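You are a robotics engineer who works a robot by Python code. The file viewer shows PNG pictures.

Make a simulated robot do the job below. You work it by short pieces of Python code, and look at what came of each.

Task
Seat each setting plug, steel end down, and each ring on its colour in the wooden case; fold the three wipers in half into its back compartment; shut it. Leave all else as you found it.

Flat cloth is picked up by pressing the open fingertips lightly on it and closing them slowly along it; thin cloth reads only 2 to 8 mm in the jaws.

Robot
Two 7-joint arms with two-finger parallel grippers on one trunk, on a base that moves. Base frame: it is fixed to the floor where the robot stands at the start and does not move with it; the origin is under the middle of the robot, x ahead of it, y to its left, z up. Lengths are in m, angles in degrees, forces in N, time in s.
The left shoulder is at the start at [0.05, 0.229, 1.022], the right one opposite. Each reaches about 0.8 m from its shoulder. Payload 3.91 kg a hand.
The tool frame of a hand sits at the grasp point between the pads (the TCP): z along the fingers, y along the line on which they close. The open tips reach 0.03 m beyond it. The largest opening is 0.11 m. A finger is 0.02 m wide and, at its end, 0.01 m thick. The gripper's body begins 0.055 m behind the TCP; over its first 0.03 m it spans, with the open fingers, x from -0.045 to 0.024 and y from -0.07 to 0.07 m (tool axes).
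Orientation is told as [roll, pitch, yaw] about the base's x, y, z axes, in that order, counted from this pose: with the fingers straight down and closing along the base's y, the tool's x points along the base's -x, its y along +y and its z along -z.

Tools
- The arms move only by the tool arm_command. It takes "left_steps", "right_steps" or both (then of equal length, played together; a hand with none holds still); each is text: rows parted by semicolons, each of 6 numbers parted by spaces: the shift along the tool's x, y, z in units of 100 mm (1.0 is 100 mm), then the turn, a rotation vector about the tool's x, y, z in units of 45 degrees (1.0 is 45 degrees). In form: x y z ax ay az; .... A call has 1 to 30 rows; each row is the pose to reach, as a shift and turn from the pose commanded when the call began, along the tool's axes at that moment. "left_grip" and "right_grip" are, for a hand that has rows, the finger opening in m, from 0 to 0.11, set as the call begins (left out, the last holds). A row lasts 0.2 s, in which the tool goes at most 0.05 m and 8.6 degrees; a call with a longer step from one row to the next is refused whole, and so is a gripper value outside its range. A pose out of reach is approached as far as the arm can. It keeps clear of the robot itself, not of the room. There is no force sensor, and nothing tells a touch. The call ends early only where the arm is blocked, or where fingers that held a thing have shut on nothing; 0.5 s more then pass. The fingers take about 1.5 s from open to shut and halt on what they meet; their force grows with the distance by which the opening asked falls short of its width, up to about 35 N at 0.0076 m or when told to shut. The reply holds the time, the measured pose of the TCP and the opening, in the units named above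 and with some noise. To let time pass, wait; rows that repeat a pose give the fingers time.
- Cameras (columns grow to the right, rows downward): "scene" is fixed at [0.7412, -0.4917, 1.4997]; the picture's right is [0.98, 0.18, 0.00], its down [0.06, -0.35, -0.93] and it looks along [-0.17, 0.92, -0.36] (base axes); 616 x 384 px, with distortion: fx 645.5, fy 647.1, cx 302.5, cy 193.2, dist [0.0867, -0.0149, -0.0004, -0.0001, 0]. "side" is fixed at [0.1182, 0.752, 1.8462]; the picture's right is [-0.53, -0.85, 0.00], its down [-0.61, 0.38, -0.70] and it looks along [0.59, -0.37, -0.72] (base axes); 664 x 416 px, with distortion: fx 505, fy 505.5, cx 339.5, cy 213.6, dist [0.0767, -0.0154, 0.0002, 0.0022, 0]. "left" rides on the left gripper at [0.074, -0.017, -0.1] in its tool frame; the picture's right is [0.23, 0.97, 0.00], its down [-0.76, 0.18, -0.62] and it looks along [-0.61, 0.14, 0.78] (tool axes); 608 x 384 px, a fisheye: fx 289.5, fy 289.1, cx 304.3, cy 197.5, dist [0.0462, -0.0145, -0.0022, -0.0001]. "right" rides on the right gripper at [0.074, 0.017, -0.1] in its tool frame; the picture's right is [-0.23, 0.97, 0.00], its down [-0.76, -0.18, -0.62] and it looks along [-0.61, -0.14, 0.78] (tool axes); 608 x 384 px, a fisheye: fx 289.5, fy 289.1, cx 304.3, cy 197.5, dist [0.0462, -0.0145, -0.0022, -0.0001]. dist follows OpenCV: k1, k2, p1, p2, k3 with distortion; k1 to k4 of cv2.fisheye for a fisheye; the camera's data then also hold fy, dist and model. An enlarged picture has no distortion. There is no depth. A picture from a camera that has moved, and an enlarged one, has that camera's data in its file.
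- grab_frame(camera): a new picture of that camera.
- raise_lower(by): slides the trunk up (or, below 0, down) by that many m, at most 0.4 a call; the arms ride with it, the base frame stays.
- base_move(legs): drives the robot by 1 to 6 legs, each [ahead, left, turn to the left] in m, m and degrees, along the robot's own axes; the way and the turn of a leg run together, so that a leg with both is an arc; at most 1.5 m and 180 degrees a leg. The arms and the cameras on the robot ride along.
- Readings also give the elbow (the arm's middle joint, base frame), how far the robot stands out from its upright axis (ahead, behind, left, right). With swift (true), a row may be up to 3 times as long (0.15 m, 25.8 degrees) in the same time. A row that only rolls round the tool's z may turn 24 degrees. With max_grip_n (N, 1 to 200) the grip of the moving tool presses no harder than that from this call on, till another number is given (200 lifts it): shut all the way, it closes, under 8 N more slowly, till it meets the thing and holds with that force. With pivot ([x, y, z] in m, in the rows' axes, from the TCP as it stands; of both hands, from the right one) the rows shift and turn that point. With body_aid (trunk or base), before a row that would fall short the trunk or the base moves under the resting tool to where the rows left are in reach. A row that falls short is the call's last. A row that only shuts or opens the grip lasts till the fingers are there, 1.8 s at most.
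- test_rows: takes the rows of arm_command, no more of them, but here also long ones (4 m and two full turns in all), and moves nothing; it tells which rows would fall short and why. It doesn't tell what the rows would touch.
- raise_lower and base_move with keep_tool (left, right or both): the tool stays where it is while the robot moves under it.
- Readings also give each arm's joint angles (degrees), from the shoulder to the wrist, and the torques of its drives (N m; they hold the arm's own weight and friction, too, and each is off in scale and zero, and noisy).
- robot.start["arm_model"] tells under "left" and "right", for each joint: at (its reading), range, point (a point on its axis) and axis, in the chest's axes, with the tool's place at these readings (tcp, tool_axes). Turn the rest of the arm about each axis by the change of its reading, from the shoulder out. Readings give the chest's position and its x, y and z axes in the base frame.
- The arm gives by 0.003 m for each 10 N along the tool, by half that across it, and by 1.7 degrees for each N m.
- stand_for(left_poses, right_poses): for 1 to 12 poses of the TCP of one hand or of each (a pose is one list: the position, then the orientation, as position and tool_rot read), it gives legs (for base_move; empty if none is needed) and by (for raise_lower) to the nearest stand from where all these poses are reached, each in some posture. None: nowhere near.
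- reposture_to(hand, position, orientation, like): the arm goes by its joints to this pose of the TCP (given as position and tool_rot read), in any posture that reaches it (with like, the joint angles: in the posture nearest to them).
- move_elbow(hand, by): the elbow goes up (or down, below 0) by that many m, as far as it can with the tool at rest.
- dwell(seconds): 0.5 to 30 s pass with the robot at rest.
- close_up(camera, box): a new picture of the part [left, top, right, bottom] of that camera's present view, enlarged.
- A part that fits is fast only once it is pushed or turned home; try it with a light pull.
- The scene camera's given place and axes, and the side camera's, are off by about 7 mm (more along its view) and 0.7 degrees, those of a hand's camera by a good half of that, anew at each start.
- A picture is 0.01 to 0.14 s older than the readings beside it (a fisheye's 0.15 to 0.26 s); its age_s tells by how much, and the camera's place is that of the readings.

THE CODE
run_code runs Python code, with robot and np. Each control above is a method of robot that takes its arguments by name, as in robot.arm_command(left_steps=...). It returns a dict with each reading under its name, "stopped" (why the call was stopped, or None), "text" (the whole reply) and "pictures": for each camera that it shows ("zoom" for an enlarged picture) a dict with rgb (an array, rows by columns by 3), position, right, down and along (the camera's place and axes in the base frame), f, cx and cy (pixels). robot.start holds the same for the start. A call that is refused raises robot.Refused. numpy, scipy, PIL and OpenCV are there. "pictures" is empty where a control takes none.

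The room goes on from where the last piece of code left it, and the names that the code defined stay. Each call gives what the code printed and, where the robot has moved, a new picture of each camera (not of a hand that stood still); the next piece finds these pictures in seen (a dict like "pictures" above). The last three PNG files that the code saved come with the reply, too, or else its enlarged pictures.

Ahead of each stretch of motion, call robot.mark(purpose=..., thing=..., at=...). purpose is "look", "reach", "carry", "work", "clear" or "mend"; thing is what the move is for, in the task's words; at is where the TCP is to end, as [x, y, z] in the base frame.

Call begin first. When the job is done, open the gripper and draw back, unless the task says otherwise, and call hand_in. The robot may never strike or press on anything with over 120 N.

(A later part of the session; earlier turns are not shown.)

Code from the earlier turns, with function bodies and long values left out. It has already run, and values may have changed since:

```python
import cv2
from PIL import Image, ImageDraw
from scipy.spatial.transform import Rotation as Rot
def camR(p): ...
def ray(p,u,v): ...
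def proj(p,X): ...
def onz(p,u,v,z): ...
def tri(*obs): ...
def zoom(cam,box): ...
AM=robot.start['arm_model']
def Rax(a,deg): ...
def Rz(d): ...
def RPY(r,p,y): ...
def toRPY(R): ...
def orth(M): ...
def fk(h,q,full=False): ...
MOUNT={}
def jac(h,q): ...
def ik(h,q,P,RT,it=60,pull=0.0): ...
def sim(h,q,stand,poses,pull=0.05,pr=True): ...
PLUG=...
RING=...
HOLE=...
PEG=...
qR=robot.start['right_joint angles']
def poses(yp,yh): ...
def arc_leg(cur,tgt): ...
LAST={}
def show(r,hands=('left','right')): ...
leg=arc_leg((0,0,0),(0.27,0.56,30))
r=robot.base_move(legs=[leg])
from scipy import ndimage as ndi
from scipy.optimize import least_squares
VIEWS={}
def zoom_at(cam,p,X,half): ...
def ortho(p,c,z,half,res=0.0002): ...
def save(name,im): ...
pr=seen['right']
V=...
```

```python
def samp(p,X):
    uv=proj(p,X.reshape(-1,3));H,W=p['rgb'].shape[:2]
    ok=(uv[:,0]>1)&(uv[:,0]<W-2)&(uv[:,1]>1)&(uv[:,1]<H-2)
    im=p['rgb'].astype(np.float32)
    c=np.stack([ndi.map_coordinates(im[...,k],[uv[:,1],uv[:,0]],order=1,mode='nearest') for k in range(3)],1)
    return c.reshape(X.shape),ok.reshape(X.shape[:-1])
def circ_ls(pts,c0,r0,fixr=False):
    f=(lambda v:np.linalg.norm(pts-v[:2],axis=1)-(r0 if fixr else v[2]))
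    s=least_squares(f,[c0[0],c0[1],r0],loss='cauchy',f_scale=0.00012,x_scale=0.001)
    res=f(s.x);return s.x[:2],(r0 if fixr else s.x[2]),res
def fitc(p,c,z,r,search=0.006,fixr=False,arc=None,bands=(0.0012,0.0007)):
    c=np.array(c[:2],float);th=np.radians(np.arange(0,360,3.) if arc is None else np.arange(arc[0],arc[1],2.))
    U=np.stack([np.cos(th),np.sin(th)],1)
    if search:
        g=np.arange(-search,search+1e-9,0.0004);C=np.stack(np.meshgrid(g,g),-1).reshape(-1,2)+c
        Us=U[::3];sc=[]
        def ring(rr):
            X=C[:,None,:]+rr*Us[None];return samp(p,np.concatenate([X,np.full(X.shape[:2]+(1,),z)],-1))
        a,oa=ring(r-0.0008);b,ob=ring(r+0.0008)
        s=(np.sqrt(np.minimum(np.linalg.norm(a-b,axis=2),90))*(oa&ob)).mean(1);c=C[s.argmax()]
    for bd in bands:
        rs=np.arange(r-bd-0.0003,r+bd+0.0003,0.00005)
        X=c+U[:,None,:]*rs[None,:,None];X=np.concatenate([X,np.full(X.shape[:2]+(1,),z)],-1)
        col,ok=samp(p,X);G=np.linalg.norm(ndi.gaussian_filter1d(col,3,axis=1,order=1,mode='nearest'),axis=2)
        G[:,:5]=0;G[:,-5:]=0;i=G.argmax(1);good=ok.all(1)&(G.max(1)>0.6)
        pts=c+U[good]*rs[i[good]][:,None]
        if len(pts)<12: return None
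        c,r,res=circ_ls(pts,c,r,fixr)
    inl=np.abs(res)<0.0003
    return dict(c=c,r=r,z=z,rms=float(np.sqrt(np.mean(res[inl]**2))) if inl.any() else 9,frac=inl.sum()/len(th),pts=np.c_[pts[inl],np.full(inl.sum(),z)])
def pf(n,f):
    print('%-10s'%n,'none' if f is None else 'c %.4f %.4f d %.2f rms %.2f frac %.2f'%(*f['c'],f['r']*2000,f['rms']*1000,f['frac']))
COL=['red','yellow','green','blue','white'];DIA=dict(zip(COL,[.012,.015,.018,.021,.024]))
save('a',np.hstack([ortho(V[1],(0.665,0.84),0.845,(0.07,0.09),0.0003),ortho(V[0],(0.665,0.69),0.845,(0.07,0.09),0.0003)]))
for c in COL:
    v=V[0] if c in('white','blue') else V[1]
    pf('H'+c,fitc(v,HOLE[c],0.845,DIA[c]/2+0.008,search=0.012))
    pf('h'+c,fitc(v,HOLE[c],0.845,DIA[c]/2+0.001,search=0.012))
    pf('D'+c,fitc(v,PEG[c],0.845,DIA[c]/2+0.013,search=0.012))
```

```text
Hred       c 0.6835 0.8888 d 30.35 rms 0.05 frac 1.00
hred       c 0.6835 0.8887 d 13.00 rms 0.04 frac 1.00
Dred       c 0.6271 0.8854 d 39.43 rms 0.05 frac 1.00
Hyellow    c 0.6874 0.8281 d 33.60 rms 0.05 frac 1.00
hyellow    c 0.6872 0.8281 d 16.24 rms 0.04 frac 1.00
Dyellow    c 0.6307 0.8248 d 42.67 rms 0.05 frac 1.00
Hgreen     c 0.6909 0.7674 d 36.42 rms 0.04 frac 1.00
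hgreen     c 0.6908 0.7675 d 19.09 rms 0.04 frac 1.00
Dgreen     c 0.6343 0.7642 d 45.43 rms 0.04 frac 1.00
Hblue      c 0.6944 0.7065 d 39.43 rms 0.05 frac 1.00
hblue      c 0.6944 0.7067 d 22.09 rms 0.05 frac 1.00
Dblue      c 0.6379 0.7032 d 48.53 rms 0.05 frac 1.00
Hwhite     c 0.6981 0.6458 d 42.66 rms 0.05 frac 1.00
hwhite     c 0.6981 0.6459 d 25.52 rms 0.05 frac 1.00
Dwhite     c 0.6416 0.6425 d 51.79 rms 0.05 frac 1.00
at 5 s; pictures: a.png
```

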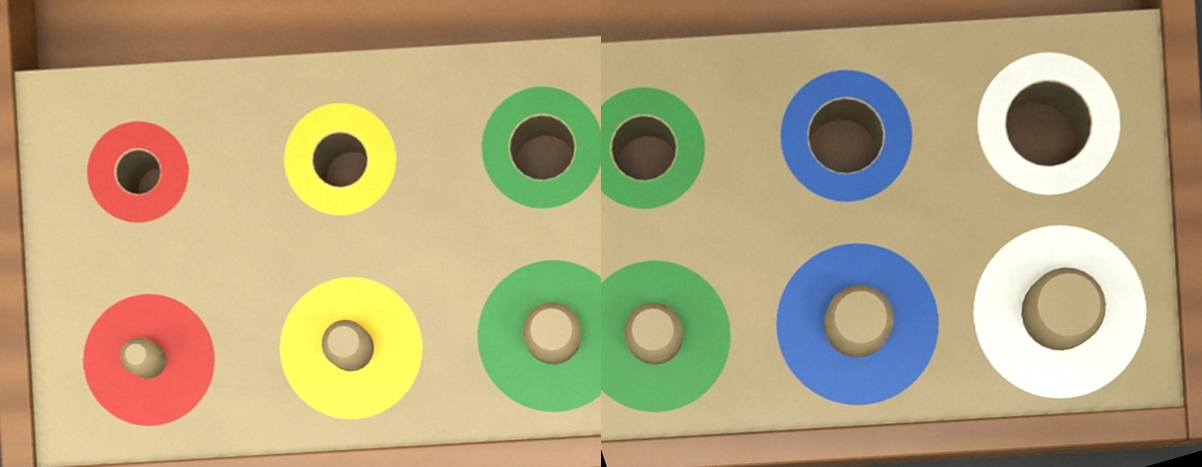

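```python
FING={}
FING['R110']=[zoom('right',[130,150,230,250]),zoom('right',[395,105,495,205])]
MOUNT['right']=(np.array([0.0730,0.0175,-0.1006]),MOUNT['right'][1])
def tool_from_cam(h,p):
    RT=orth(camR(p).T)@MOUNT[h][1].T; return np.array(p['position'])-RT@MOUNT[h][0],RT
def told(h): return tool_from_cam(h,robot.grab_frame(camera=h)['pictures'][h])
CMD={h:told(h) for h in('left','right')}
from scipy.interpolate import PchipInterpolator
def plan(start,wps,step=0.04,astep=7.0,n=None,ease=True):
    # smooth path through waypoints [(P,R)], returns list of (P,R)
    Ps=np.array([start[0]]+[np.array(w[0],float) for w in wps]);Rs=[start[1]]+[w[1] for w in wps]
    rv=np.array([Rot.from_matrix(R@Rs[0].T).as_rotvec() for R in Rs])
    d=np.maximum(np.maximum(np.linalg.norm(np.diff(Ps,axis=0),axis=1)/step,np.degrees(np.linalg.norm(np.diff(rv,axis=0),axis=1))/astep),1e-3)
    s=np.r_[0,np.cumsum(d)];f=PchipInterpolator(s,np.c_[Ps,rv],axis=0)
    N=n or max(1,int(np.ceil(s[-1]))+(1 if ease and s[-1]>2 else 0))
    while True:
        u=np.linspace(0,1,N+1)
        if ease and N>3:
            w=np.ones(N);w[0]=w[-1]=0.5;u=np.r_[0,np.cumsum(w)]/w.sum()
        v=f(u*s[-1]);out=[(x[:3],Rot.from_rotvec(x[3:]).as_matrix()@Rs[0]) for x in v]
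        okk=all(np.linalg.norm(a[0]-b[0])<0.0495 and np.degrees(Rot.from_matrix(a[1]@b[1].T).magnitude())<8.5 for a,b in zip(out,out[1:]))
        if okk or n: return out[1:]
        N+=1
def rows(start,path):
    P0,R0_=start
    return '; '.join(' '.join('%.5f'%x for x in np.r_[R0_.T@(P-P0)/0.1,np.degrees(Rot.from_matrix(R0_.T@R).as_rotvec())/45]) for P,R in path)
def run(paths,grips={},quiet=False,**kw):
    a={}
    for h,p in paths.items():
        a[h+'_steps']=rows(CMD[h],p)
        if grips.get(h) is not None: a[h+'_grip']=float(grips[h])
    r=robot.arm_command(**a,**kw)
    for h,p in paths.items(): CMD[h]=(np.array(p[-1][0]),p[-1][1])
    if quiet and not r['stopped']: LAST.update({k:v for k,v in r.items() if k not in('pictures','text')})
    else: show(r,tuple(paths))
    if r['stopped']: print(r['text'])
    return r
def go(h,wps,grip=None,step=0.04,astep=7.0,n=None,hold=0,**kw):
    p=plan(CMD[h],wps,step,astep,n);p=p+[p[-1]]*hold
    return run({h:p},{h:grip},**kw)
def test(h,wps):
    t=robot.test_rows(**{h+'_steps':rows(CMD[h],plan(CMD[h],wps))});print(t['text'])
def err(h):
    P,R=told(h);print('  told-cmd mm',np.round((P-CMD[h][0])*1000,2),'deg',np.round(np.degrees(Rot.from_matrix(R@CMD[h][1].T).as_rotvec()),2),'rpy',np.round(toRPY(R),2));return P,R
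wp=[((0.66,0.56,1.03),RPY(0,0,22)),((0.6455,0.474,0.935),RPY(0,0,20))]
test('right',wp)
```

```text
every row is in reach
at 5 s; pictures: scene, side, 024_zoom.png, 025_zoom.png
```

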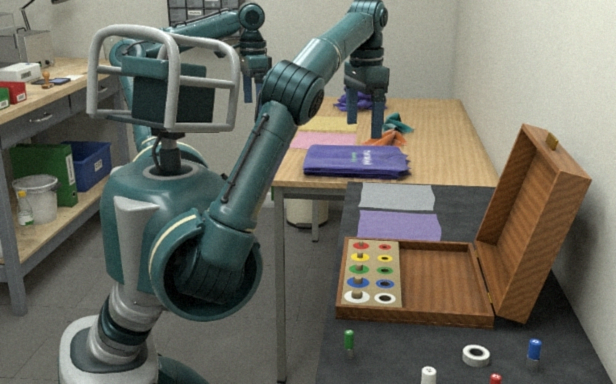

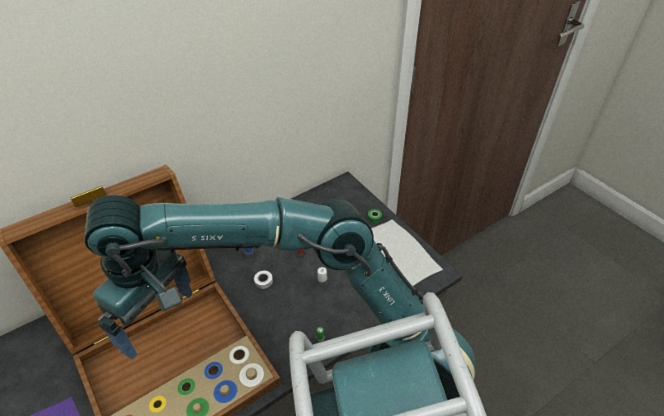

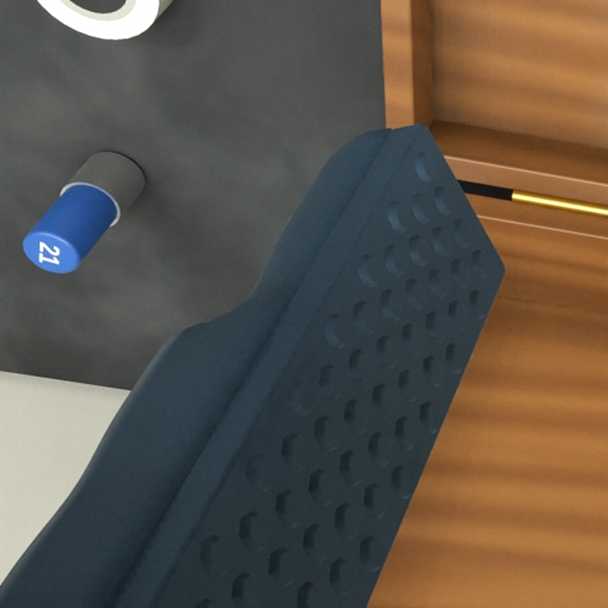

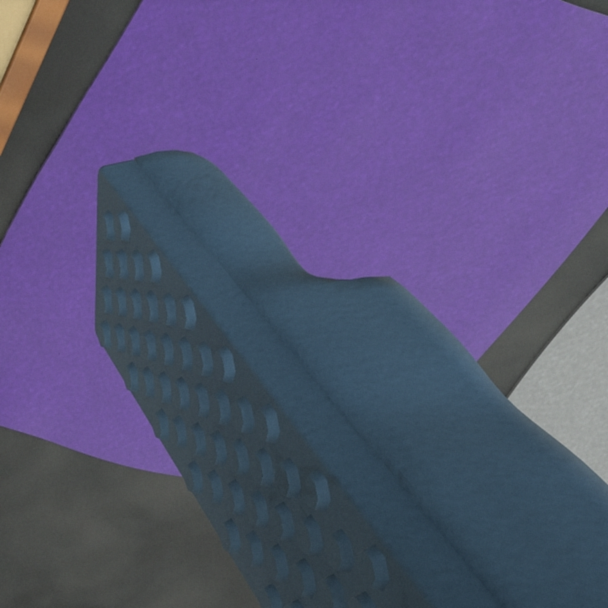

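```python
def toolview(h,p,mount=None):
    m=mount or MOUNT[h];q=dict(p);q['position']=m[0];q['right'],q['down'],q['along']=m[1].T;return q
A,B=[toolview('right',p) for p in FING['R110']]
for p,uv,y in [(A,(427,125),-.055),(A,(504,270),-.055),(B,(100,168),.055),(B,(97,333),.055)]:
    o,d=ray(p,*uv);print('on z=.03',onz(p,*uv,0.03),'on y',o+d*(y-o[1])/d[1])
robot.mark(purpose='reach',thing='green setting plug',at=[0.6455,0.474,0.877])
r=go('right',wp,grip=0.045);err('right')
```

```text
on z=.03 [ 0.0069 -0.0587  0.03  ] on y [ 0.0101 -0.055   0.0236]
on z=.03 [-0.013  -0.0592  0.03  ] on y [-0.0083 -0.055   0.0229]
on z=.03 [0.0068 0.058  0.03  ] on y [0.0117 0.055  0.0203]
on z=.03 [-0.0133  0.058   0.03  ] on y [-0.007   0.055   0.0205]
t 7.4 stopped None base [0.2722, 0.5608, 29.5] chest [0.2711, 0.5599, 1.0225]
  right [0.6454, 0.4744, 0.935] [0.0, 0.2, 20.1] gap 0.0449 q [143.6, 70.4, -122.8, 137.6, -65.2, 90.9, -108.4] elb [0.637, 0.174, 1.1131] tq [5.98, -7.19, 4.59, -2.44, 0.12, -0.02, 0.09]
  told-cmd mm [-0.14  0.23 -0.01] deg [-0.08  0.23  0.11] rpy [ 0.01  0.24 20.11]
at 7 s; pictures: scene, right, side
```

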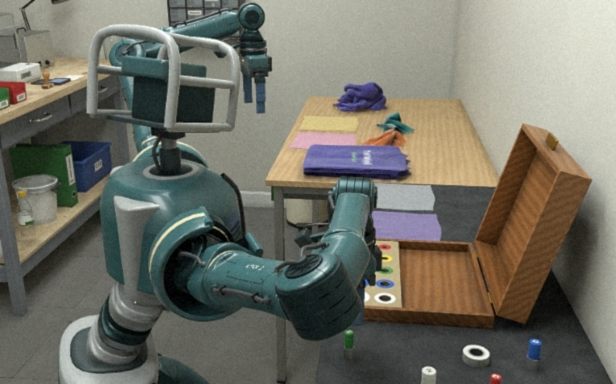

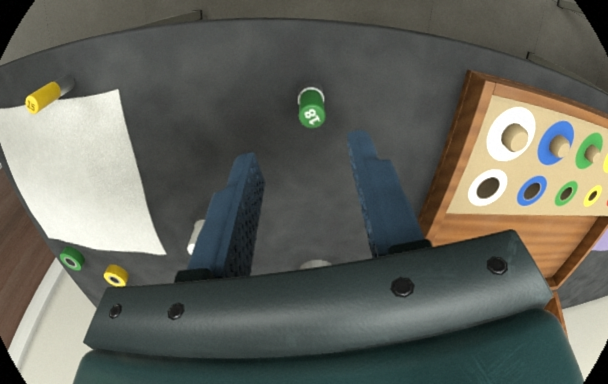

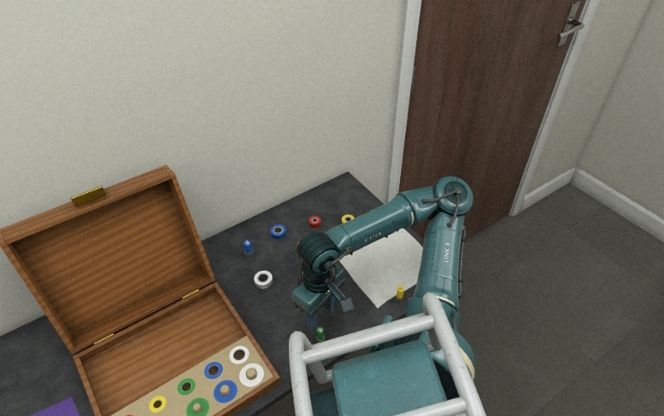

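```python
FING['R45']=[zoom('right',[215,135,285,205]),zoom('right',[325,115,395,185])]
zp=zoom('right',[279,74,345,140])
zd=zoom('right',[455,95,608,225])
VIEWS['h1']=[zd,zp,seen['right']]
save('a',np.hstack([FING['R45'][0]['rgb'],FING['R45'][1]['rgb']]));save('b',zp['rgb']);save('c',zd['rgb'])
```

```text
at 7 s; pictures: a.png, b.png, c.png
```

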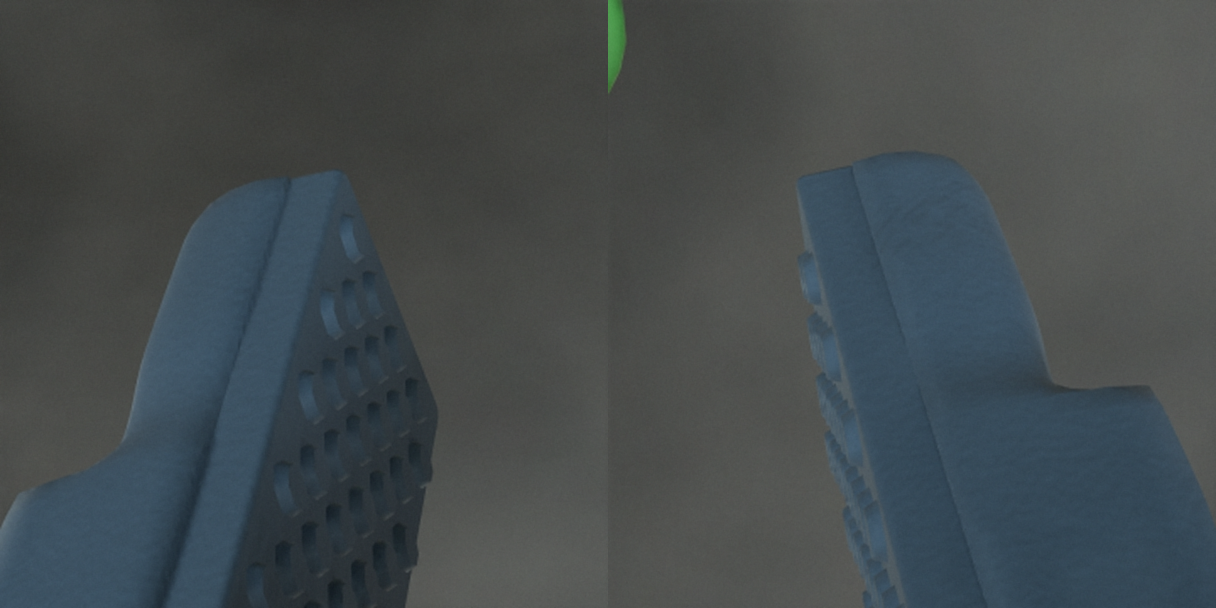

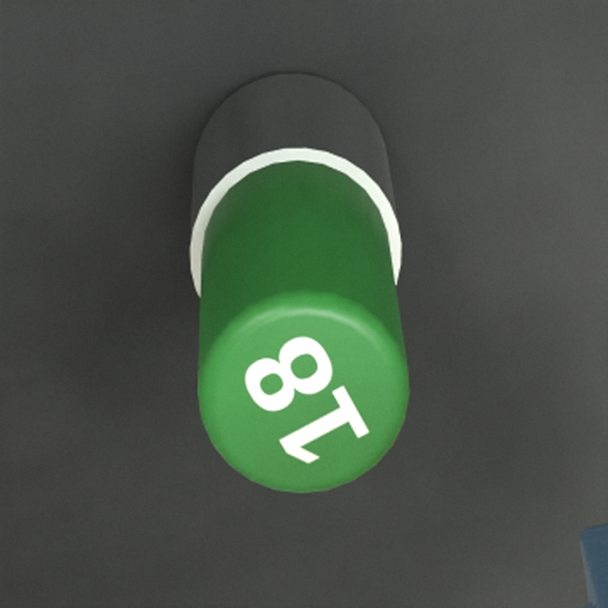

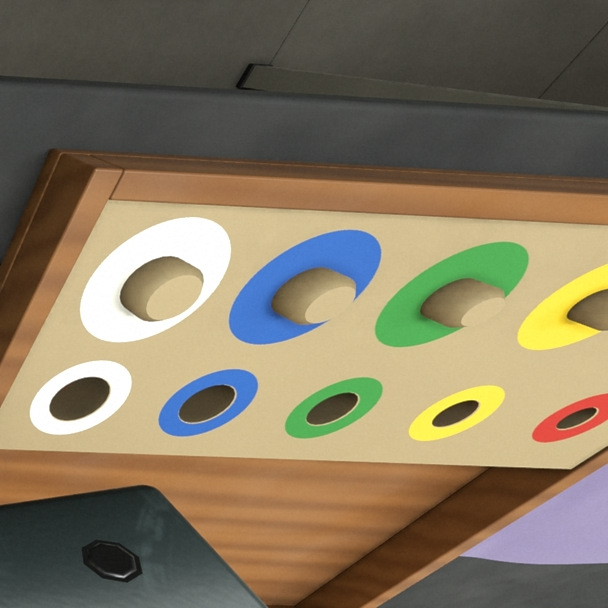

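```python
# pattern frame: origin green hole, x toward the back, y to the left
PAT={}
for i,c in enumerate(COL):
    PAT['H'+c]=(np.array([0,(2-i)*0.06,0]),DIA[c]/2+0.009);PAT['D'+c]=(np.array([-0.056,(2-i)*0.06,0]),DIA[c]/2+0.0135)
CASE=(np.array([0.690,0.767,0.850]),Rz(3.45))
def disc_obs(views,case,names=None,search=0.005,minfrac=0.35,pr=False):
    obs=[]
    for n,(c,rr) in PAT.items():
        if names and n not in names: continue
        X=case[0]+case[1]@c;best=None
        for v in views:
            uv=proj(v,X)[0];H,W=v['rgb'].shape[:2]
            if not(0<uv[0]<W and 0<uv[1]<H): continue
            f=fitc(v,X,X[2],rr,search=search,fixr=False)
            if f and abs(f['r']-rr)<0.0006 and (best is None or f['frac']>best[0]['frac']): best=(f,v)
        if best and best[0]['frac']>minfrac:
            f,v=best
            if pr: pf(n,f)
            o=np.array(v['position']);d=f['pts']-o;obs.append((n,o,d/np.linalg.norm(d,axis=1)[:,None]))
    return obs
def pnp(obs,case,free_tilt=True,extra=False):
    def res(v):
        R=Rot.from_rotvec(v[3:6]*(np.array([1,1,1]) if free_tilt else np.array([0,0,1]))).as_matrix()@case[1];T=case[0]+v[:3];out=[]
        for n,o,d in obs:
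            oo=R.T@(o-T);dd=d@R;X=oo+dd*(-oo[2]/dd[:,2])[:,None];c,rr=PAT[n]
            if extra and n[0]=='D': c=c+np.array([v[7],0,0])
            out.append(np.linalg.norm(X-c,axis=1)-rr-v[6])
        return np.concatenate(out+[v[6:]*1e-1,v[3:6]*1e-5])
    s=least_squares(res,np.zeros(8),loss='cauchy',f_scale=0.00015,x_scale=[1e-3]*3+[1e-2]*3+[1e-4]*2);v=s.x
    R=Rot.from_rotvec(v[3:6]*(np.array([1,1,1]) if free_tilt else np.array([0,0,1]))).as_matrix()@case[1]
    print('pnp T',case[0]+v[:3],'rpy',np.round(Rot.from_matrix(R).as_euler('xyz',degrees=True),2),'bias mm',np.round(v[6:]*1000,2),'rms mm %.3f'%(1000*np.sqrt(np.median(s.fun**2))*1.48),'n',len(obs))
    return case[0]+v[:3],R
OBS={}
OBS['over']=disc_obs(V[:2],CASE);C1=pnp(OBS['over'],CASE,extra=True)
OBS['h1']=disc_obs([zd],C1,search=0.012,pr=True);C2=pnp(OBS['h1'],C1,extra=True)
fo=[(FING['R110'][0],(427,125),(.01,-.055)),(FING['R110'][0],(504,270),(-.01,-.055)),(FING['R110'][1],(100,168),(.01,.055)),(FING['R110'][1],(97,333),(-.01,.055)),
    (FING['R45'][0],(343,170),(.01,-.0225)),(FING['R45'][0],(438,410),(-.01,-.0225)),(FING['R45'][1],(798-608,178),(.01,.0225))]
def fres(v,fo=fo,h='right',base=None,wr=1):
    base=base or MOUNT[h]
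    m=(base[0]+v[:3],Rot.from_rotvec(v[3:6]).as_matrix()@base[1]);o=[]
    for p,uv,(x,y) in fo:
        X=np.array([x-np.sign(x)*v[7],y+np.sign(y)*v[6],0.03]);o+=list((proj(toolview(h,p,m),X)[0]-uv)/p['f']*0.15)
    return np.r_[o,v[3:6]*0.02*wr]
s=least_squares(fres,np.zeros(8),x_scale=1e-3);print(s.x[:3]*1000,np.degrees(s.x[3:6]),s.x[6:]*1000,np.round(s.fun*1000,2))
```

```text
pnp T [0.689  0.767  0.8513] rpy [-0.07  0.04  3.38] bias mm [-0.03  0.21] rms mm 0.085 n 10
Hyellow    c 0.6724 0.8197 d 32.15 rms 0.15 frac 0.84
Hgreen     c 0.6765 0.7617 d 34.81 rms 0.14 frac 0.72
Hwhite     c 0.6853 0.6455 d 40.98 rms 0.13 frac 0.94
Dwhite     c 0.6312 0.6424 d 49.94 rms 0.15 frac 0.96
pnp T [0.6794 0.7694 0.8465] rpy [-0.29  0.88  4.06] bias mm [0.06 0.36] rms mm 0.091 n 4
[-0.7057 -0.6518  5.7413] [-0.047   0.1543 -0.1324] [0.7696 0.5089] [-0.16 -0.08  0.17 -0.06 -0.01  0.03  0.02 -0.12  0.05  0.   -0.05  0.13 -0.    0.1  -0.02  0.05 -0.05]
at 7 s; pictures: none, as the robot has not moved
```

```python
def recam(p,dT=None):
    return p
def disc_obs(views,case,names=None,search=0.003,minfrac=0.35,pr=False):
    # fits in the pattern's own frame
    obs=[]
    for n,(c,rr) in PAT.items():
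        if names and n not in names: continue
        best=None
        for v0 in views:
            v=inframe(v0,case)
            uv=proj(v,c)[0];H,W=v['rgb'].shape[:2]
            if not(0<uv[0]<W and 0<uv[1]<H): continue
            f=fitc(v,c,0,rr,search=search,fixr=False)
            if f and abs(f['r']-rr)<0.0007 and (best is None or f['frac']>best[0]['frac']): best=(f,v0)
        if best and best[0]['frac']>minfrac:
            f,v=best
            if pr: pf(n,f)
            o=np.array(v['position']);d=f['pts']@case[1].T+case[0]-o;obs.append((n,o,d/np.linalg.norm(d,axis=1)[:,None]))
    return obs
def inframe(p,F):
    q=dict(p);T,R=F;q['position']=R.T@(np.array(p['position'])-T)
    for k in('right','down','along'): q[k]=R.T@np.array(p[k])
    return q
for i in range(2):
    OBS['h1']=disc_obs([zd],C2,pr=(i==1));C2=pnp(OBS['h1'],C2,extra=True)
pnp(OBS['h1'],C2);pnp(OBS['over'],C1)
for z in [0.842,0.845,0.848]:
    c=onz(zp,296,255,z);pf('shoulder',fitc(zp,c,z,0.009,search=0.001,arc=(110,290),bands=(0.0004,0.0003)))
for z in [0.872,0.876]:
    c=onz(zp,304,392,z);pf('top',fitc(zp,c,z,0.008,search=0.001,arc=(-70,100)))
for z in [0.818,0.822]:
    c=onz(zp,291,170,z);pf('bottom',fitc(zp,c,z,0.009,search=0.001,arc=(130,260)))
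```

```text
pnp T [0.6794 0.7696 0.8464] rpy [-0.23  0.97  4.15] bias mm [-0.05  0.17] rms mm 0.144 n 9
Hred       c -0.0000 0.1200 d 29.84 rms 0.11 frac 0.64
Hyellow    c 0.0002 0.0600 d 33.15 rms 0.10 frac 0.95
Dyellow    c -0.0560 0.0600 d 42.06 rms 0.10 frac 0.54
Hgreen     c -0.0000 -0.0000 d 35.81 rms 0.09 frac 0.97
Dgreen     c -0.0559 0.0001 d 44.69 rms 0.09 frac 0.90
Hblue      c -0.0000 -0.0601 d 38.80 rms 0.10 frac 1.00
Dblue      c -0.0559 -0.0600 d 47.78 rms 0.07 frac 0.94
Hwhite     c 0.0000 -0.1200 d 42.23 rms 0.08 frac 0.97
Dwhite     c -0.0557 -0.1199 d 51.11 rms 0.07 frac 1.00
pnp T [0.6794 0.7695 0.8464] rpy [-0.23  0.97  4.15] bias mm [-0.05  0.16] rms mm 0.147 n 9
pnp T [0.6796 0.77   0.8461] rpy [-0.18  1.    4.19] bias mm [-0.03  0.  ] rms mm 0.149 n 9
pnp T [0.6891 0.767  0.8509] rpy [-0.05  0.48  3.38] bias mm [-0.02  0.  ] rms mm 0.116 n 10
shoulder   c 0.6372 0.4784 d 18.08 rms 0.02 frac 1.00
shoulder   c 0.6362 0.4782 d 17.79 rms 0.02 frac 1.00
shoulder   c 0.6352 0.4780 d 17.51 rms 0.02 frac 1.00
top        c 0.6371 0.4785 d 15.77 rms 0.03 frac 1.00
top        c 0.6355 0.4782 d 15.38 rms 0.03 frac 1.00
bottom     c 0.6379 0.4786 d 18.32 rms 0.02 frac 1.00
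bottom     c 0.6367 0.4783 d 17.98 rms 0.02 frac 1.00
at 7 s; pictures: none, as the robot has not moved
```

```python
MT={'right':(MOUNT['right'][0]+s.x[:3],Rot.from_rotvec(s.x[3:6]).as_matrix()@MOUNT['right'][1]),'left':MOUNT['left']}
def fix(p,h='right'):
    P,RT=tool_from_cam(h,p);q=dict(p);q['position']=P+RT@MT[h][0];q['right'],q['down'],q['along']=(RT@MT[h][1]).T;q['tool']=(P,RT);return q
def circ3(p,c,z,r,**kw):
    # circle of known radius, horizontal: find its centre and height
    f=fitc(p,c,z,r,**kw)
    if f is None: return None
    o=np.array(p['position']);X=o+(np.r_[f['c'],z]-o)*r/f['r'];f['X']=X;return f
q=fix(zp);c=onz(q,296,255,0.837);f=circ3(q,c,0.837,0.009,search=0.001,arc=(110,290),bands=(0.0004,0.0003));print(f['X'],f['rms'])
Xg=f['X']
robot.mark(purpose='reach',thing='green setting plug',at=[Xg[0],Xg[1],Xg[2]+0.039])
Rg=CMD['right'][1]
r=go('right',[((Xg[0],Xg[1],0.915),Rg),((Xg[0],Xg[1],Xg[2]+0.039),Rg)],step=0.025,quiet=True)
zq=zoom('right',[270,110,350,190]);err('right')
r=go('right',[CMD['right']],grip=0.0,max_grip_n=20);err('right')
zg=zoom('right',[270,110,350,190])
save('a',np.hstack([zq['rgb'],zg['rgb']]))
```

```text
[0.6372 0.4781 0.8369] 2.3077003729628496e-05
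  told-cmd mm [-0.84  0.25  0.08] deg [-0.13 -0.06  0.13] rpy [-0.14 -0.02 20.13]
t 10.5 stopped None base [0.2722, 0.5608, 29.5] chest [0.2711, 0.5598, 1.0226]
  right [0.6368, 0.4784, 0.876] [-0.2, -0.1, 20.2] gap 0.015 q [132.4, 71.1, -124.1, 142.6, -77.1, 84.1, -103.9] elb [0.6501, 0.18, 1.0931] tq [6.18, -5.19, 4.69, -1.22, 0.05, -0.01, 0.04]
  told-cmd mm [-0.66  0.29  0.04] deg [-0.12 -0.11  0.15] rpy [-0.15 -0.06 20.15]
at 11 s; pictures: scene, right, side, a.png
```

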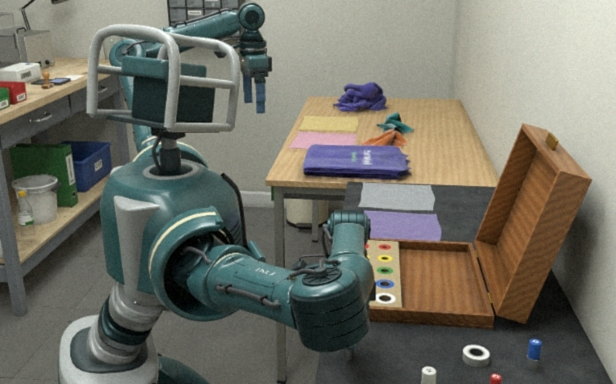

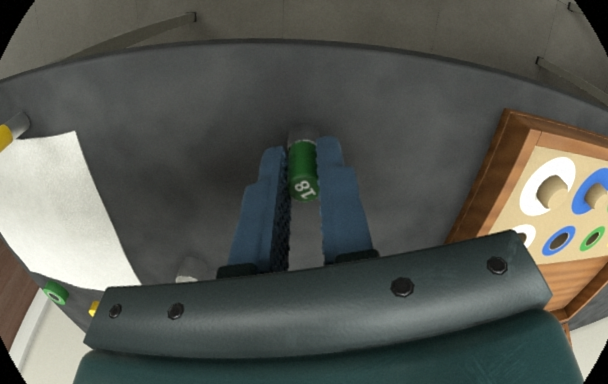

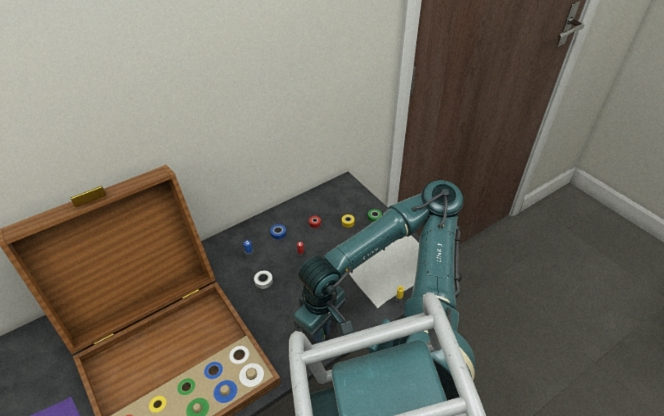

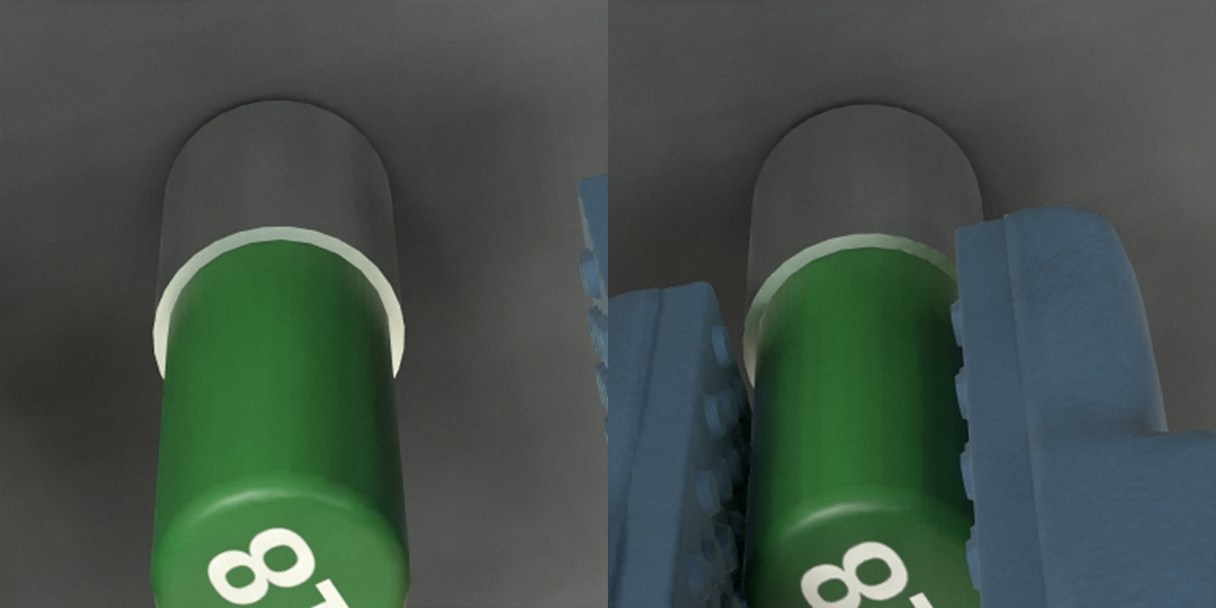

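```python
def totool(q,X): P,RT=q['tool'];return RT.T@(np.array(X)-P)
def arc_to_cam(q,c,half):
    a=np.degrees(np.arctan2(q['position'][1]-c[1],q['position'][0]-c[0]));return (a-half,a+half)
for zz,uv1,uv2 in [(zq,(279,340),(279,205)),(zg,(260,345),(260,208))]:
    q=fix(zz)
    c=onz(q,*uv1,0.837);f=circ3(q,c,0.837,0.009,search=0.001,arc=arc_to_cam(q,c,60 if zz is zg else 90),bands=(0.0004,0.0003));print('sh',f['X'],totool(q,f['X'])*1000,f['rms'],f['frac'])
    c=onz(q,*uv2,0.816);f=circ3(q,c,0.816,0.009,search=0.001,arc=arc_to_cam(q,c,75),bands=(0.0005,0.0003));print('bt',f['X'],totool(q,f['X'])*1000,f['rms'],f['frac'])
Rh=RPY(0,0,48)
robot.mark(purpose='carry',thing='green setting plug',at=[0.684,0.768,0.88])
wp=[((0.640,0.490,0.935),RPY(0,0,22)),((0.680,0.735,0.945),RPY(0,0,46)),((0.684,0.768,0.916),Rh)]
r=go('right',wp);err('right')
```

```text
sh [0.6379 0.4799 0.8378] [-1.9709  1.0488 38.1708] 2.1410887935869207e-05 1.0
bt [0.6379 0.48   0.8169] [-1.9384  1.1159 59.0916] 2.2017607470665282e-05 1.0
sh [0.6488 0.4792 0.8187] [-11.709   -3.3481  57.2861] 0.00011288336280039927 0.8
bt [0.6379 0.4785 0.8183] [-1.2844 -0.2395 57.5953] 2.42881742184791e-05 1.0
t 13.0 stopped None base [0.2722, 0.5608, 29.5] chest [0.271, 0.5598, 1.0222]
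  right [0.6835, 0.7686, 0.9157] [-0.1, -0.1, 48.1] gap 0.0146 q [116.3, 13.9, -109.7, 87.3, -63.6, 79.5, -132.2] elb [0.696, 0.4722, 1.1512] tq [14.38, 1.08, 5.98, -2.1, -0.03, -0.08, 0.14]
  told-cmd mm [-0.2   0.37 -0.51] deg [ 0.05 -0.14  0.13] rpy [-0.07 -0.13 48.13]
at 13 s; pictures: scene, right, side
```

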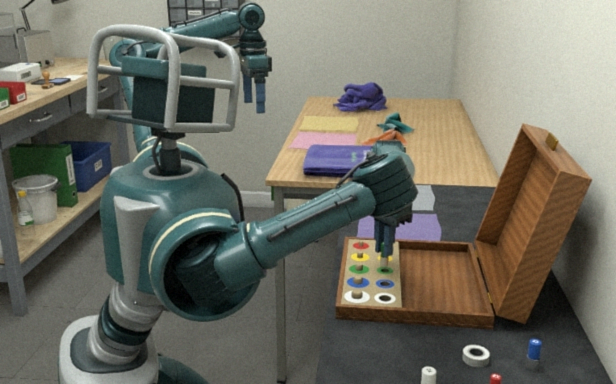

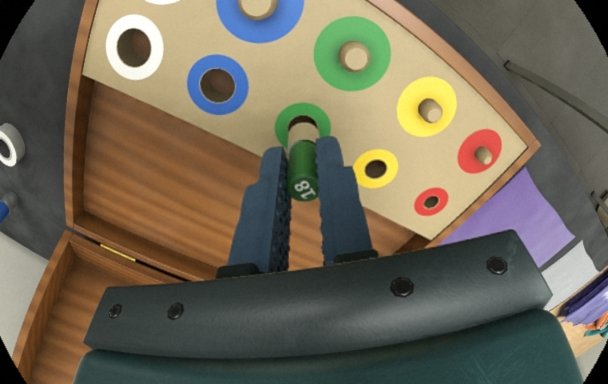

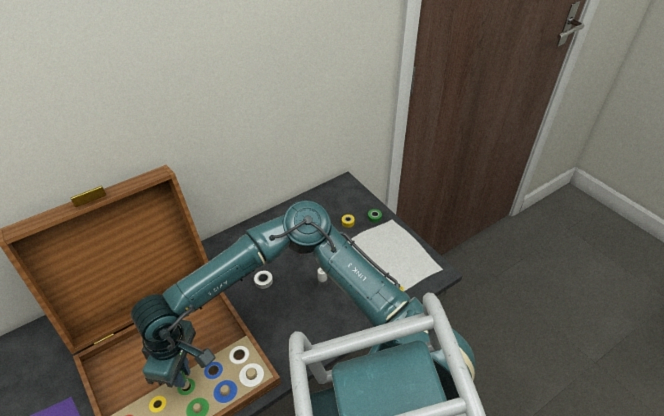

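```python
zc=zoom('right',[268,92,338,162]);zw=zoom('right',[170,0,430,260]);zl=zoom('right',[90,0,260,130]);zr=zoom('right',[340,60,520,240])
VIEWS['h2']=[zc,zw,zl,zr,seen['right']]
vs=[fix(v) for v in (zl,zr,zw)]
C3=(np.array([0.684,0.768,0.843]),Rz(3.6))
OBS['h2']=disc_obs(vs,C3,search=0.008);C3=pnp(OBS['h2'],C3,extra=True)
OBS['h2']=disc_obs(vs,C3,search=0.001,pr=True);C3=pnp(OBS['h2'],C3,extra=True)
save('a',zc['rgb']);save('b',zw['rgb'])
```

```text
pnp T [0.6878 0.7702 0.841 ] rpy [-0.25 -0.04  4.44] bias mm [-0.02  0.08] rms mm 0.062 n 9
Hred       c -0.0001 0.1200 d 29.98 rms 0.05 frac 1.00
Dred       c -0.0559 0.1200 d 38.95 rms 0.05 frac 1.00
Hyellow    c 0.0001 0.0599 d 33.04 rms 0.07 frac 0.88
Dyellow    c -0.0559 0.0600 d 42.00 rms 0.04 frac 1.00
Hgreen     c -0.0000 -0.0000 d 35.99 rms 0.06 frac 0.71
Dgreen     c -0.0559 0.0000 d 44.80 rms 0.04 frac 1.00
Hblue      c -0.0000 -0.0600 d 38.94 rms 0.03 frac 1.00
Dblue      c -0.0559 -0.0600 d 47.90 rms 0.03 frac 0.61
Hwhite     c 0.0000 -0.1200 d 42.03 rms 0.04 frac 1.00
pnp T [0.6878 0.7702 0.841 ] rpy [-0.25 -0.04  4.44] bias mm [-0.02  0.08] rms mm 0.064 n 9
at 13 s; pictures: a.png, b.png
```

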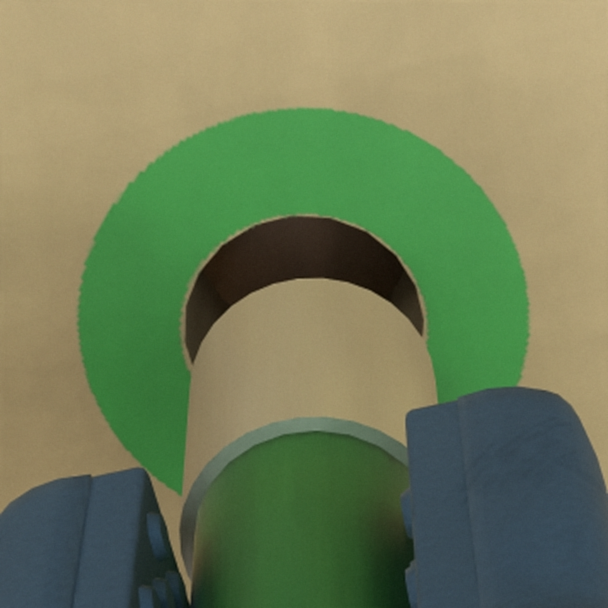

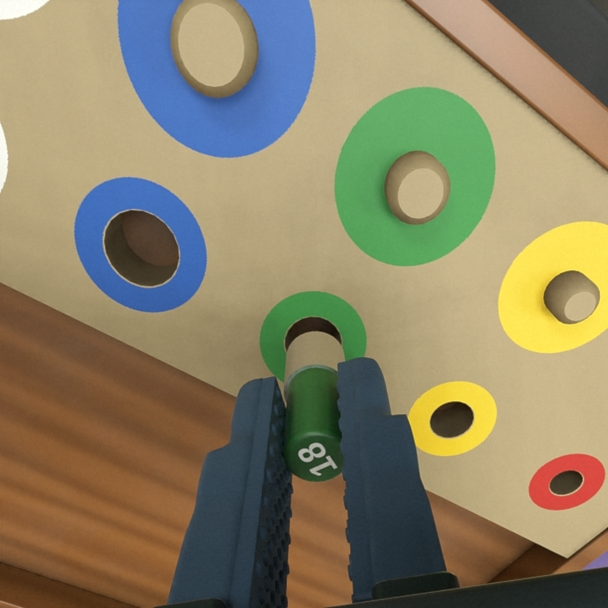

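```python
def polyinfo(f):
    d=f['pts'][:,:2]-f['c'];a=np.arctan2(d[:,1],d[:,0]);e=np.linalg.norm(d,axis=1)-f['r']
    amp=[(abs(np.mean(e*np.exp(1j*n*a)))*2000,n) for n in range(8,65)];amp.sort(reverse=True);return [(round(x,3),n) for x,n in amp[:3]],round(e.min()*1000,2),round(e.max()*1000,2)
q=fix(zq);c=onz(q,279,340,0.837);f=circ3(q,c,0.837,0.009,search=0.001,arc=arc_to_cam(q,c,90),bands=(0.0004,0.0003));print(polyinfo(f))
q=fix(zc);P,RT=q['tool']
c=P+RT@np.array([-.0015,-.0002,.0585])
f=circ3(q,c,c[2],0.009,search=0,arc=arc_to_cam(q,c,85),bands=(0.0005,0.0003));print('bt',f['X'],totool(q,f['X'])*1000,f['rms'],f['frac'],polyinfo(f), 'at z fixed',totool(q,np.r_[f['c'],c[2]])*1000,f['r'])
w=inframe(fix(zw),C3)
for n in ['blue','yellow']:
    f=fitc(w,PAT['H'+n][0],0,DIA[n]/2+0.0004,search=0,bands=(0.0003,0.0003));pf(n,f);print(polyinfo(f))
for z in(-0.016,-0.02,-0.024):
    cc=PAT['Hblue'][0];a=arc_to_cam(w,cc,35);f=fitc(w,cc,z,DIA['blue']/2+0.0004,search=0.002,arc=(a[0]+180,a[1]+180),fixr=True);pf('floor %.3f'%z,f)
for n in ['green','blue']:
  for z in (0.012,0.016):
    cc=PAT['D'+n][0];f=fitc(w,cc,z,DIA[n]/2-0.003,search=0.002);pf('pegtop %s %.3f'%(n,z),f)
zs=zoom('scene',[360,245,410,285]);save('a',zs['rgb'])
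```

```text
([(np.float64(0.02), 32), (np.float64(0.015), 33), (np.float64(0.012), 31)], np.float64(-0.04), np.float64(0.04))
bt [0.6849 0.7691 0.8581] [-1.1733 -0.2249 57.4137] 3.227355739754616e-05 0.9764705882352941 ([(np.float64(0.014), 30), (np.float64(0.014), 31), (np.float64(0.013), 45)], np.float64(-0.1), np.float64(0.15)) at z fixed [-1.6977 -0.3468 58.5006] 0.009064245277346485
blue       c -0.0001 -0.0599 d 21.84 rms 0.04 frac 1.00
([(np.float64(0.045), 20), (np.float64(0.012), 40), (np.float64(0.009), 59)], np.float64(-0.1), np.float64(0.1))
yellow     c -0.0001 0.0598 d 15.98 rms 0.06 frac 1.00
([(np.float64(0.027), 20), (np.float64(0.02), 27), (np.float64(0.019), 19)], np.float64(-0.2), np.float64(0.15))
floor -0.016 c -0.0016 -0.0595 d 21.80 rms 0.05 frac 1.00
floor -0.020 c 0.0000 -0.0600 d 21.80 rms 0.05 frac 1.00
floor -0.024 c 0.0017 -0.0605 d 21.80 rms 0.05 frac 1.00
pegtop green 0.012 c -0.0559 -0.0000 d 11.99 rms 0.03 frac 1.00
pegtop green 0.016 c -0.0562 -0.0010 d 11.69 rms 0.03 frac 1.00
pegtop blue 0.012 c -0.0559 -0.0599 d 14.97 rms 0.03 frac 0.87
pegtop blue 0.016 c -0.0562 -0.0594 d 14.59 rms 0.03 frac 0.87
at 13 s; pictures: a.png
```

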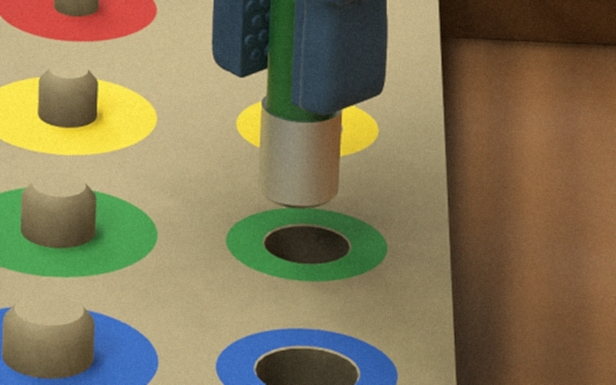

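```python
Csc=(np.array([0.691,0.7694,0.8444]),Rz(3.45))
zs2=zoom('scene',[335,232,435,312])
o=disc_obs([zs2],Csc,search=0.002);Csc=pnp(o,Csc,free_tilt=False)
w=inframe(zs,Csc);f=fitc(w,(0,0),0,0.018,search=0.001);pf('disc',f);f=fitc(w,(0,0),0,0.0094,search=0.001);pf('hole',f)
im=zs['rgb'].astype(float)
for row in (140,150,160,170,180,188):
    g=np.linalg.norm(ndi.gaussian_filter1d(im[row-3:row+4].mean(0),1.2,axis=0,order=1),axis=1)
    l=250+g[250:272].argmax();r_=330+g[330:350].argmax()
    o,d=ray(w,(l+r_)/2,row);X=o+d*(0-o[1])/d[1];print(row,l,r_,X*1000)
for row in (110,193,207):
    o,d=ray(w,300,row);X=o+d*(0-o[1])/d[1];print(row,X*1000)
save('a',cv2.resize(zs['rgb'][80:290,200:410],None,fx=4,fy=4,interpolation=cv2.INTER_CUBIC))
q=fix(zc);P,RT=q['tool']
for t in ([-1.17,-.22,57.4],[-1.7,-.35,58.5]):
    print(C3[1].T@(P+RT@np.array(t)/1000-C3[0])*1000)
```

```text
pnp T [0.6905 0.7887 0.8351] rpy [0.   0.   3.64] bias mm [0.08 0.  ] rms mm 0.308 n 9
disc       c 0.0005 0.0003 d 36.25 rms 0.13 frac 0.88
hole       c 0.0005 -0.0001 d 18.72 rms 0.15 frac 0.95
140 260 340 [-2.089   0.     26.2682]
150 259 340 [-2.0888  0.     23.744 ]
160 259 339 [-2.0886  0.     21.2167]
170 259 339 [-1.9759  0.     18.6928]
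180 264 338 [-1.4134  0.     16.1927]
188 261 338 [-1.6604  0.     14.1486]
110 [-2.4256  0.     33.8018]
193 [-1.4913  0.     12.8894]
207 [-1.3328  0.      9.3406]
[-2.9862 -0.8847 17.0607]
[-2.5112 -0.607  15.963 ]
at 13 s; pictures: a.png
```

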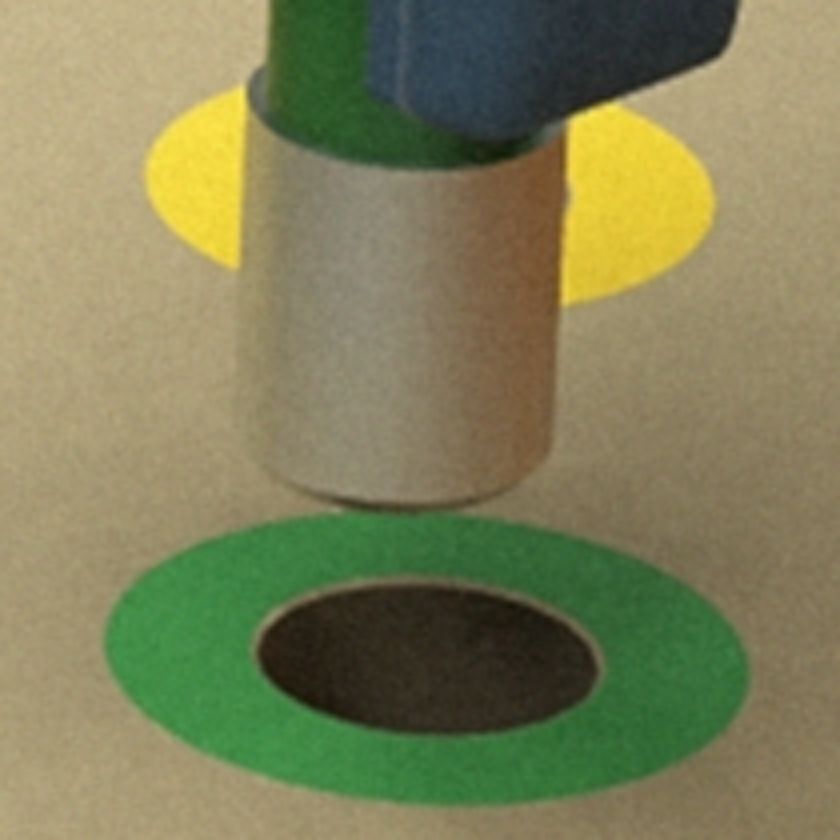

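```python
def case_now(case,extra_boxes=(),pr=False,search=0.006):
    zw=zoom('right',[170,0,430,260]);vs=[fix(zw)]+[fix(zoom('right',b)) for b in extra_boxes]
    o=disc_obs(vs,case,search=search);case=pnp(o,case)
    o=disc_obs(vs,case,search=0.001,pr=pr);case=pnp(o,case)
    return case,zw
def plug_offset(col,case,tprior):
    zc=zoom('right',[268,92,338,162]);q=fix(zc);P,RT=q['tool'];r_=DIA[col]/2
    c=P+RT@np.array(tprior)
    f=circ3(q,c,c[2],r_,search=0.0012,arc=arc_to_cam(q,c,80),bands=(0.0004,0.0003))
    t=totool(q,f['X']);f2=fitc(q,f['c'],c[2],r_,search=0,fixr=True,arc=arc_to_cam(q,c,80),bands=(0.0003,))
    X=np.r_[f2['c'],c[2]]
    H=case[0]+case[1]@PAT['H'+col][0];n=case[1][:,2];hgt=(X-H)@n
    off=H+n*hgt-X
    print('plug tool free',t*1000,'fixed z',totool(q,X)*1000,'rms %.2f frac %.2f'%(f['rms']*1000,f['frac']),'| height %.1f'%(hgt*1000),'move by',off*1000)
    im=zc['rgb'].copy()
    for u,v in proj(q,f2['pts'])[::3]: cv2.circle(im,(int(round(u)),int(round(v))),1,(255,0,255),-1)
    return off,hgt,im
for k in PAT:
    if k[0]=='D': PAT[k][0][0]=-0.056
P0=CMD['right'][0]
tgt=P0+np.array([0.0026,0.0009,0]);tgt[2]=0.904
r=go('right',[(tgt,Rh)],n=2);err('right')
C3,zw=case_now(C3,[[340,60,520,240]],search=0.002)
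off,hgt,im=plug_offset('green',C3,[-.0014,-.0003,.058]);save('a',im)
```

```text
t 13.7 stopped None base [0.2722, 0.5608, 29.5] chest [0.2711, 0.5599, 1.0222]
  right [0.6864, 0.769, 0.9039] [-0.1, -0.2, 48.1] gap 0.0146 q [115.1, 13.9, -110.3, 87.4, -64.7, 78.4, -132.2] elb [0.6981, 0.473, 1.146] tq [14.31, -0.05, 6.31, -2.45, 0.08, 0.05, 0.07]
  told-cmd mm [0.07 0.2  0.05] deg [ 0.1  -0.16  0.08] rpy [-0.06 -0.18 48.08]
pnp T [0.6882 0.7687 0.8423] rpy [-0.63  0.44  4.07] bias mm [-0.02  0.  ] rms mm 0.063 n 8
pnp T [0.6882 0.7687 0.8423] rpy [-0.63  0.44  4.07] bias mm [-0.02  0.  ] rms mm 0.071 n 8
plug tool free [-1.1894 -0.236  57.5118] fixed z [-1.389  -0.2783 57.9999] rms 0.03 frac 1.00 | height 3.8 move by [ 0.2429 -1.341   0.0137]
at 14 s; pictures: scene, right, side, a.png
```

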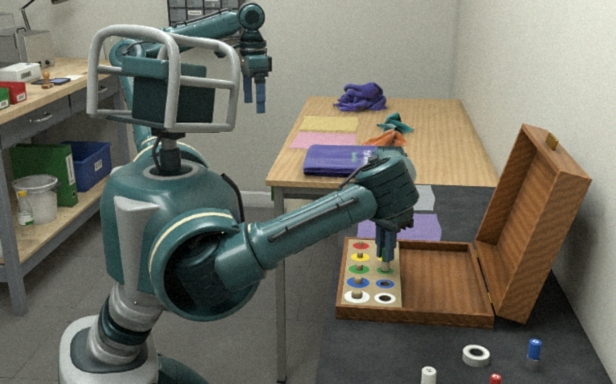

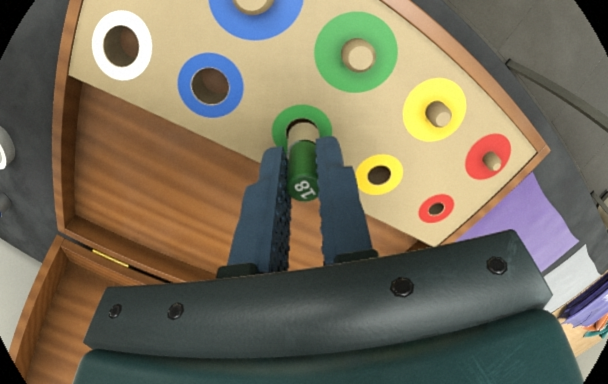

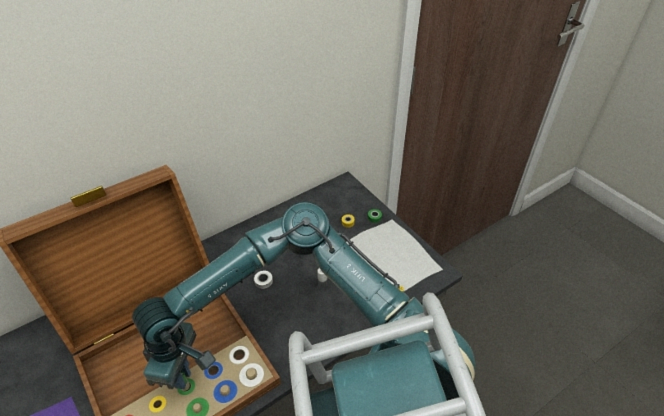

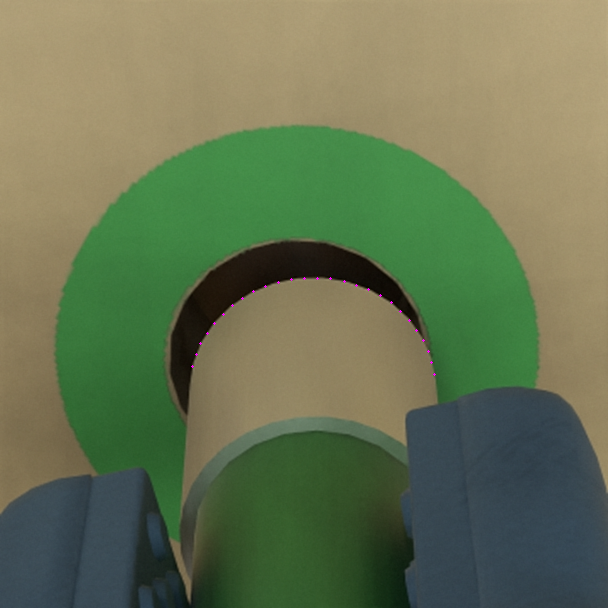

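```python
tgt=CMD['right'][0]+np.array([0.0002,-0.0013,0])
t1=tgt.copy();t1[2]=0.902;t2=tgt.copy();t2[2]=0.893
r=run({'right':[(t1,Rh),((t1+t2)/2,Rh),(t2,Rh)]});err('right')
C3,zw=case_now(C3,[[340,60,520,240]],search=0.002)
zc=zoom('right',[268,92,338,162]);zs=zoom('scene',[360,245,410,285]);save('a',zc['rgb']);save('b',zs['rgb'])
```

```text
t 14.8 stopped None base [0.2722, 0.5608, 29.5] chest [0.2711, 0.5598, 1.0222]
  right [0.686, 0.7676, 0.8929] [-0.1, -0.1, 48.1] gap 0.0146 q [114.2, 14.1, -110.9, 88.2, -65.6, 77.3, -131.7] elb [0.7, 0.4731, 1.141] tq [14.17, 0.6, 5.93, -1.91, -0.01, -0.09, 0.11]
  told-cmd mm [-0.6   0.04 -0.02] deg [ 0.07 -0.11  0.06] rpy [-0.03 -0.13 48.06]
pnp T [0.6873 0.7685 0.8433] rpy [-0.57  0.46  4.05] bias mm [-0.01  0.  ] rms mm 0.069 n 8
pnp T [0.6873 0.7685 0.8433] rpy [-0.57  0.46  4.05] bias mm [-0.01  0.  ] rms mm 0.069 n 8
at 15 s; pictures: scene, right, side, a.png, b.png
```

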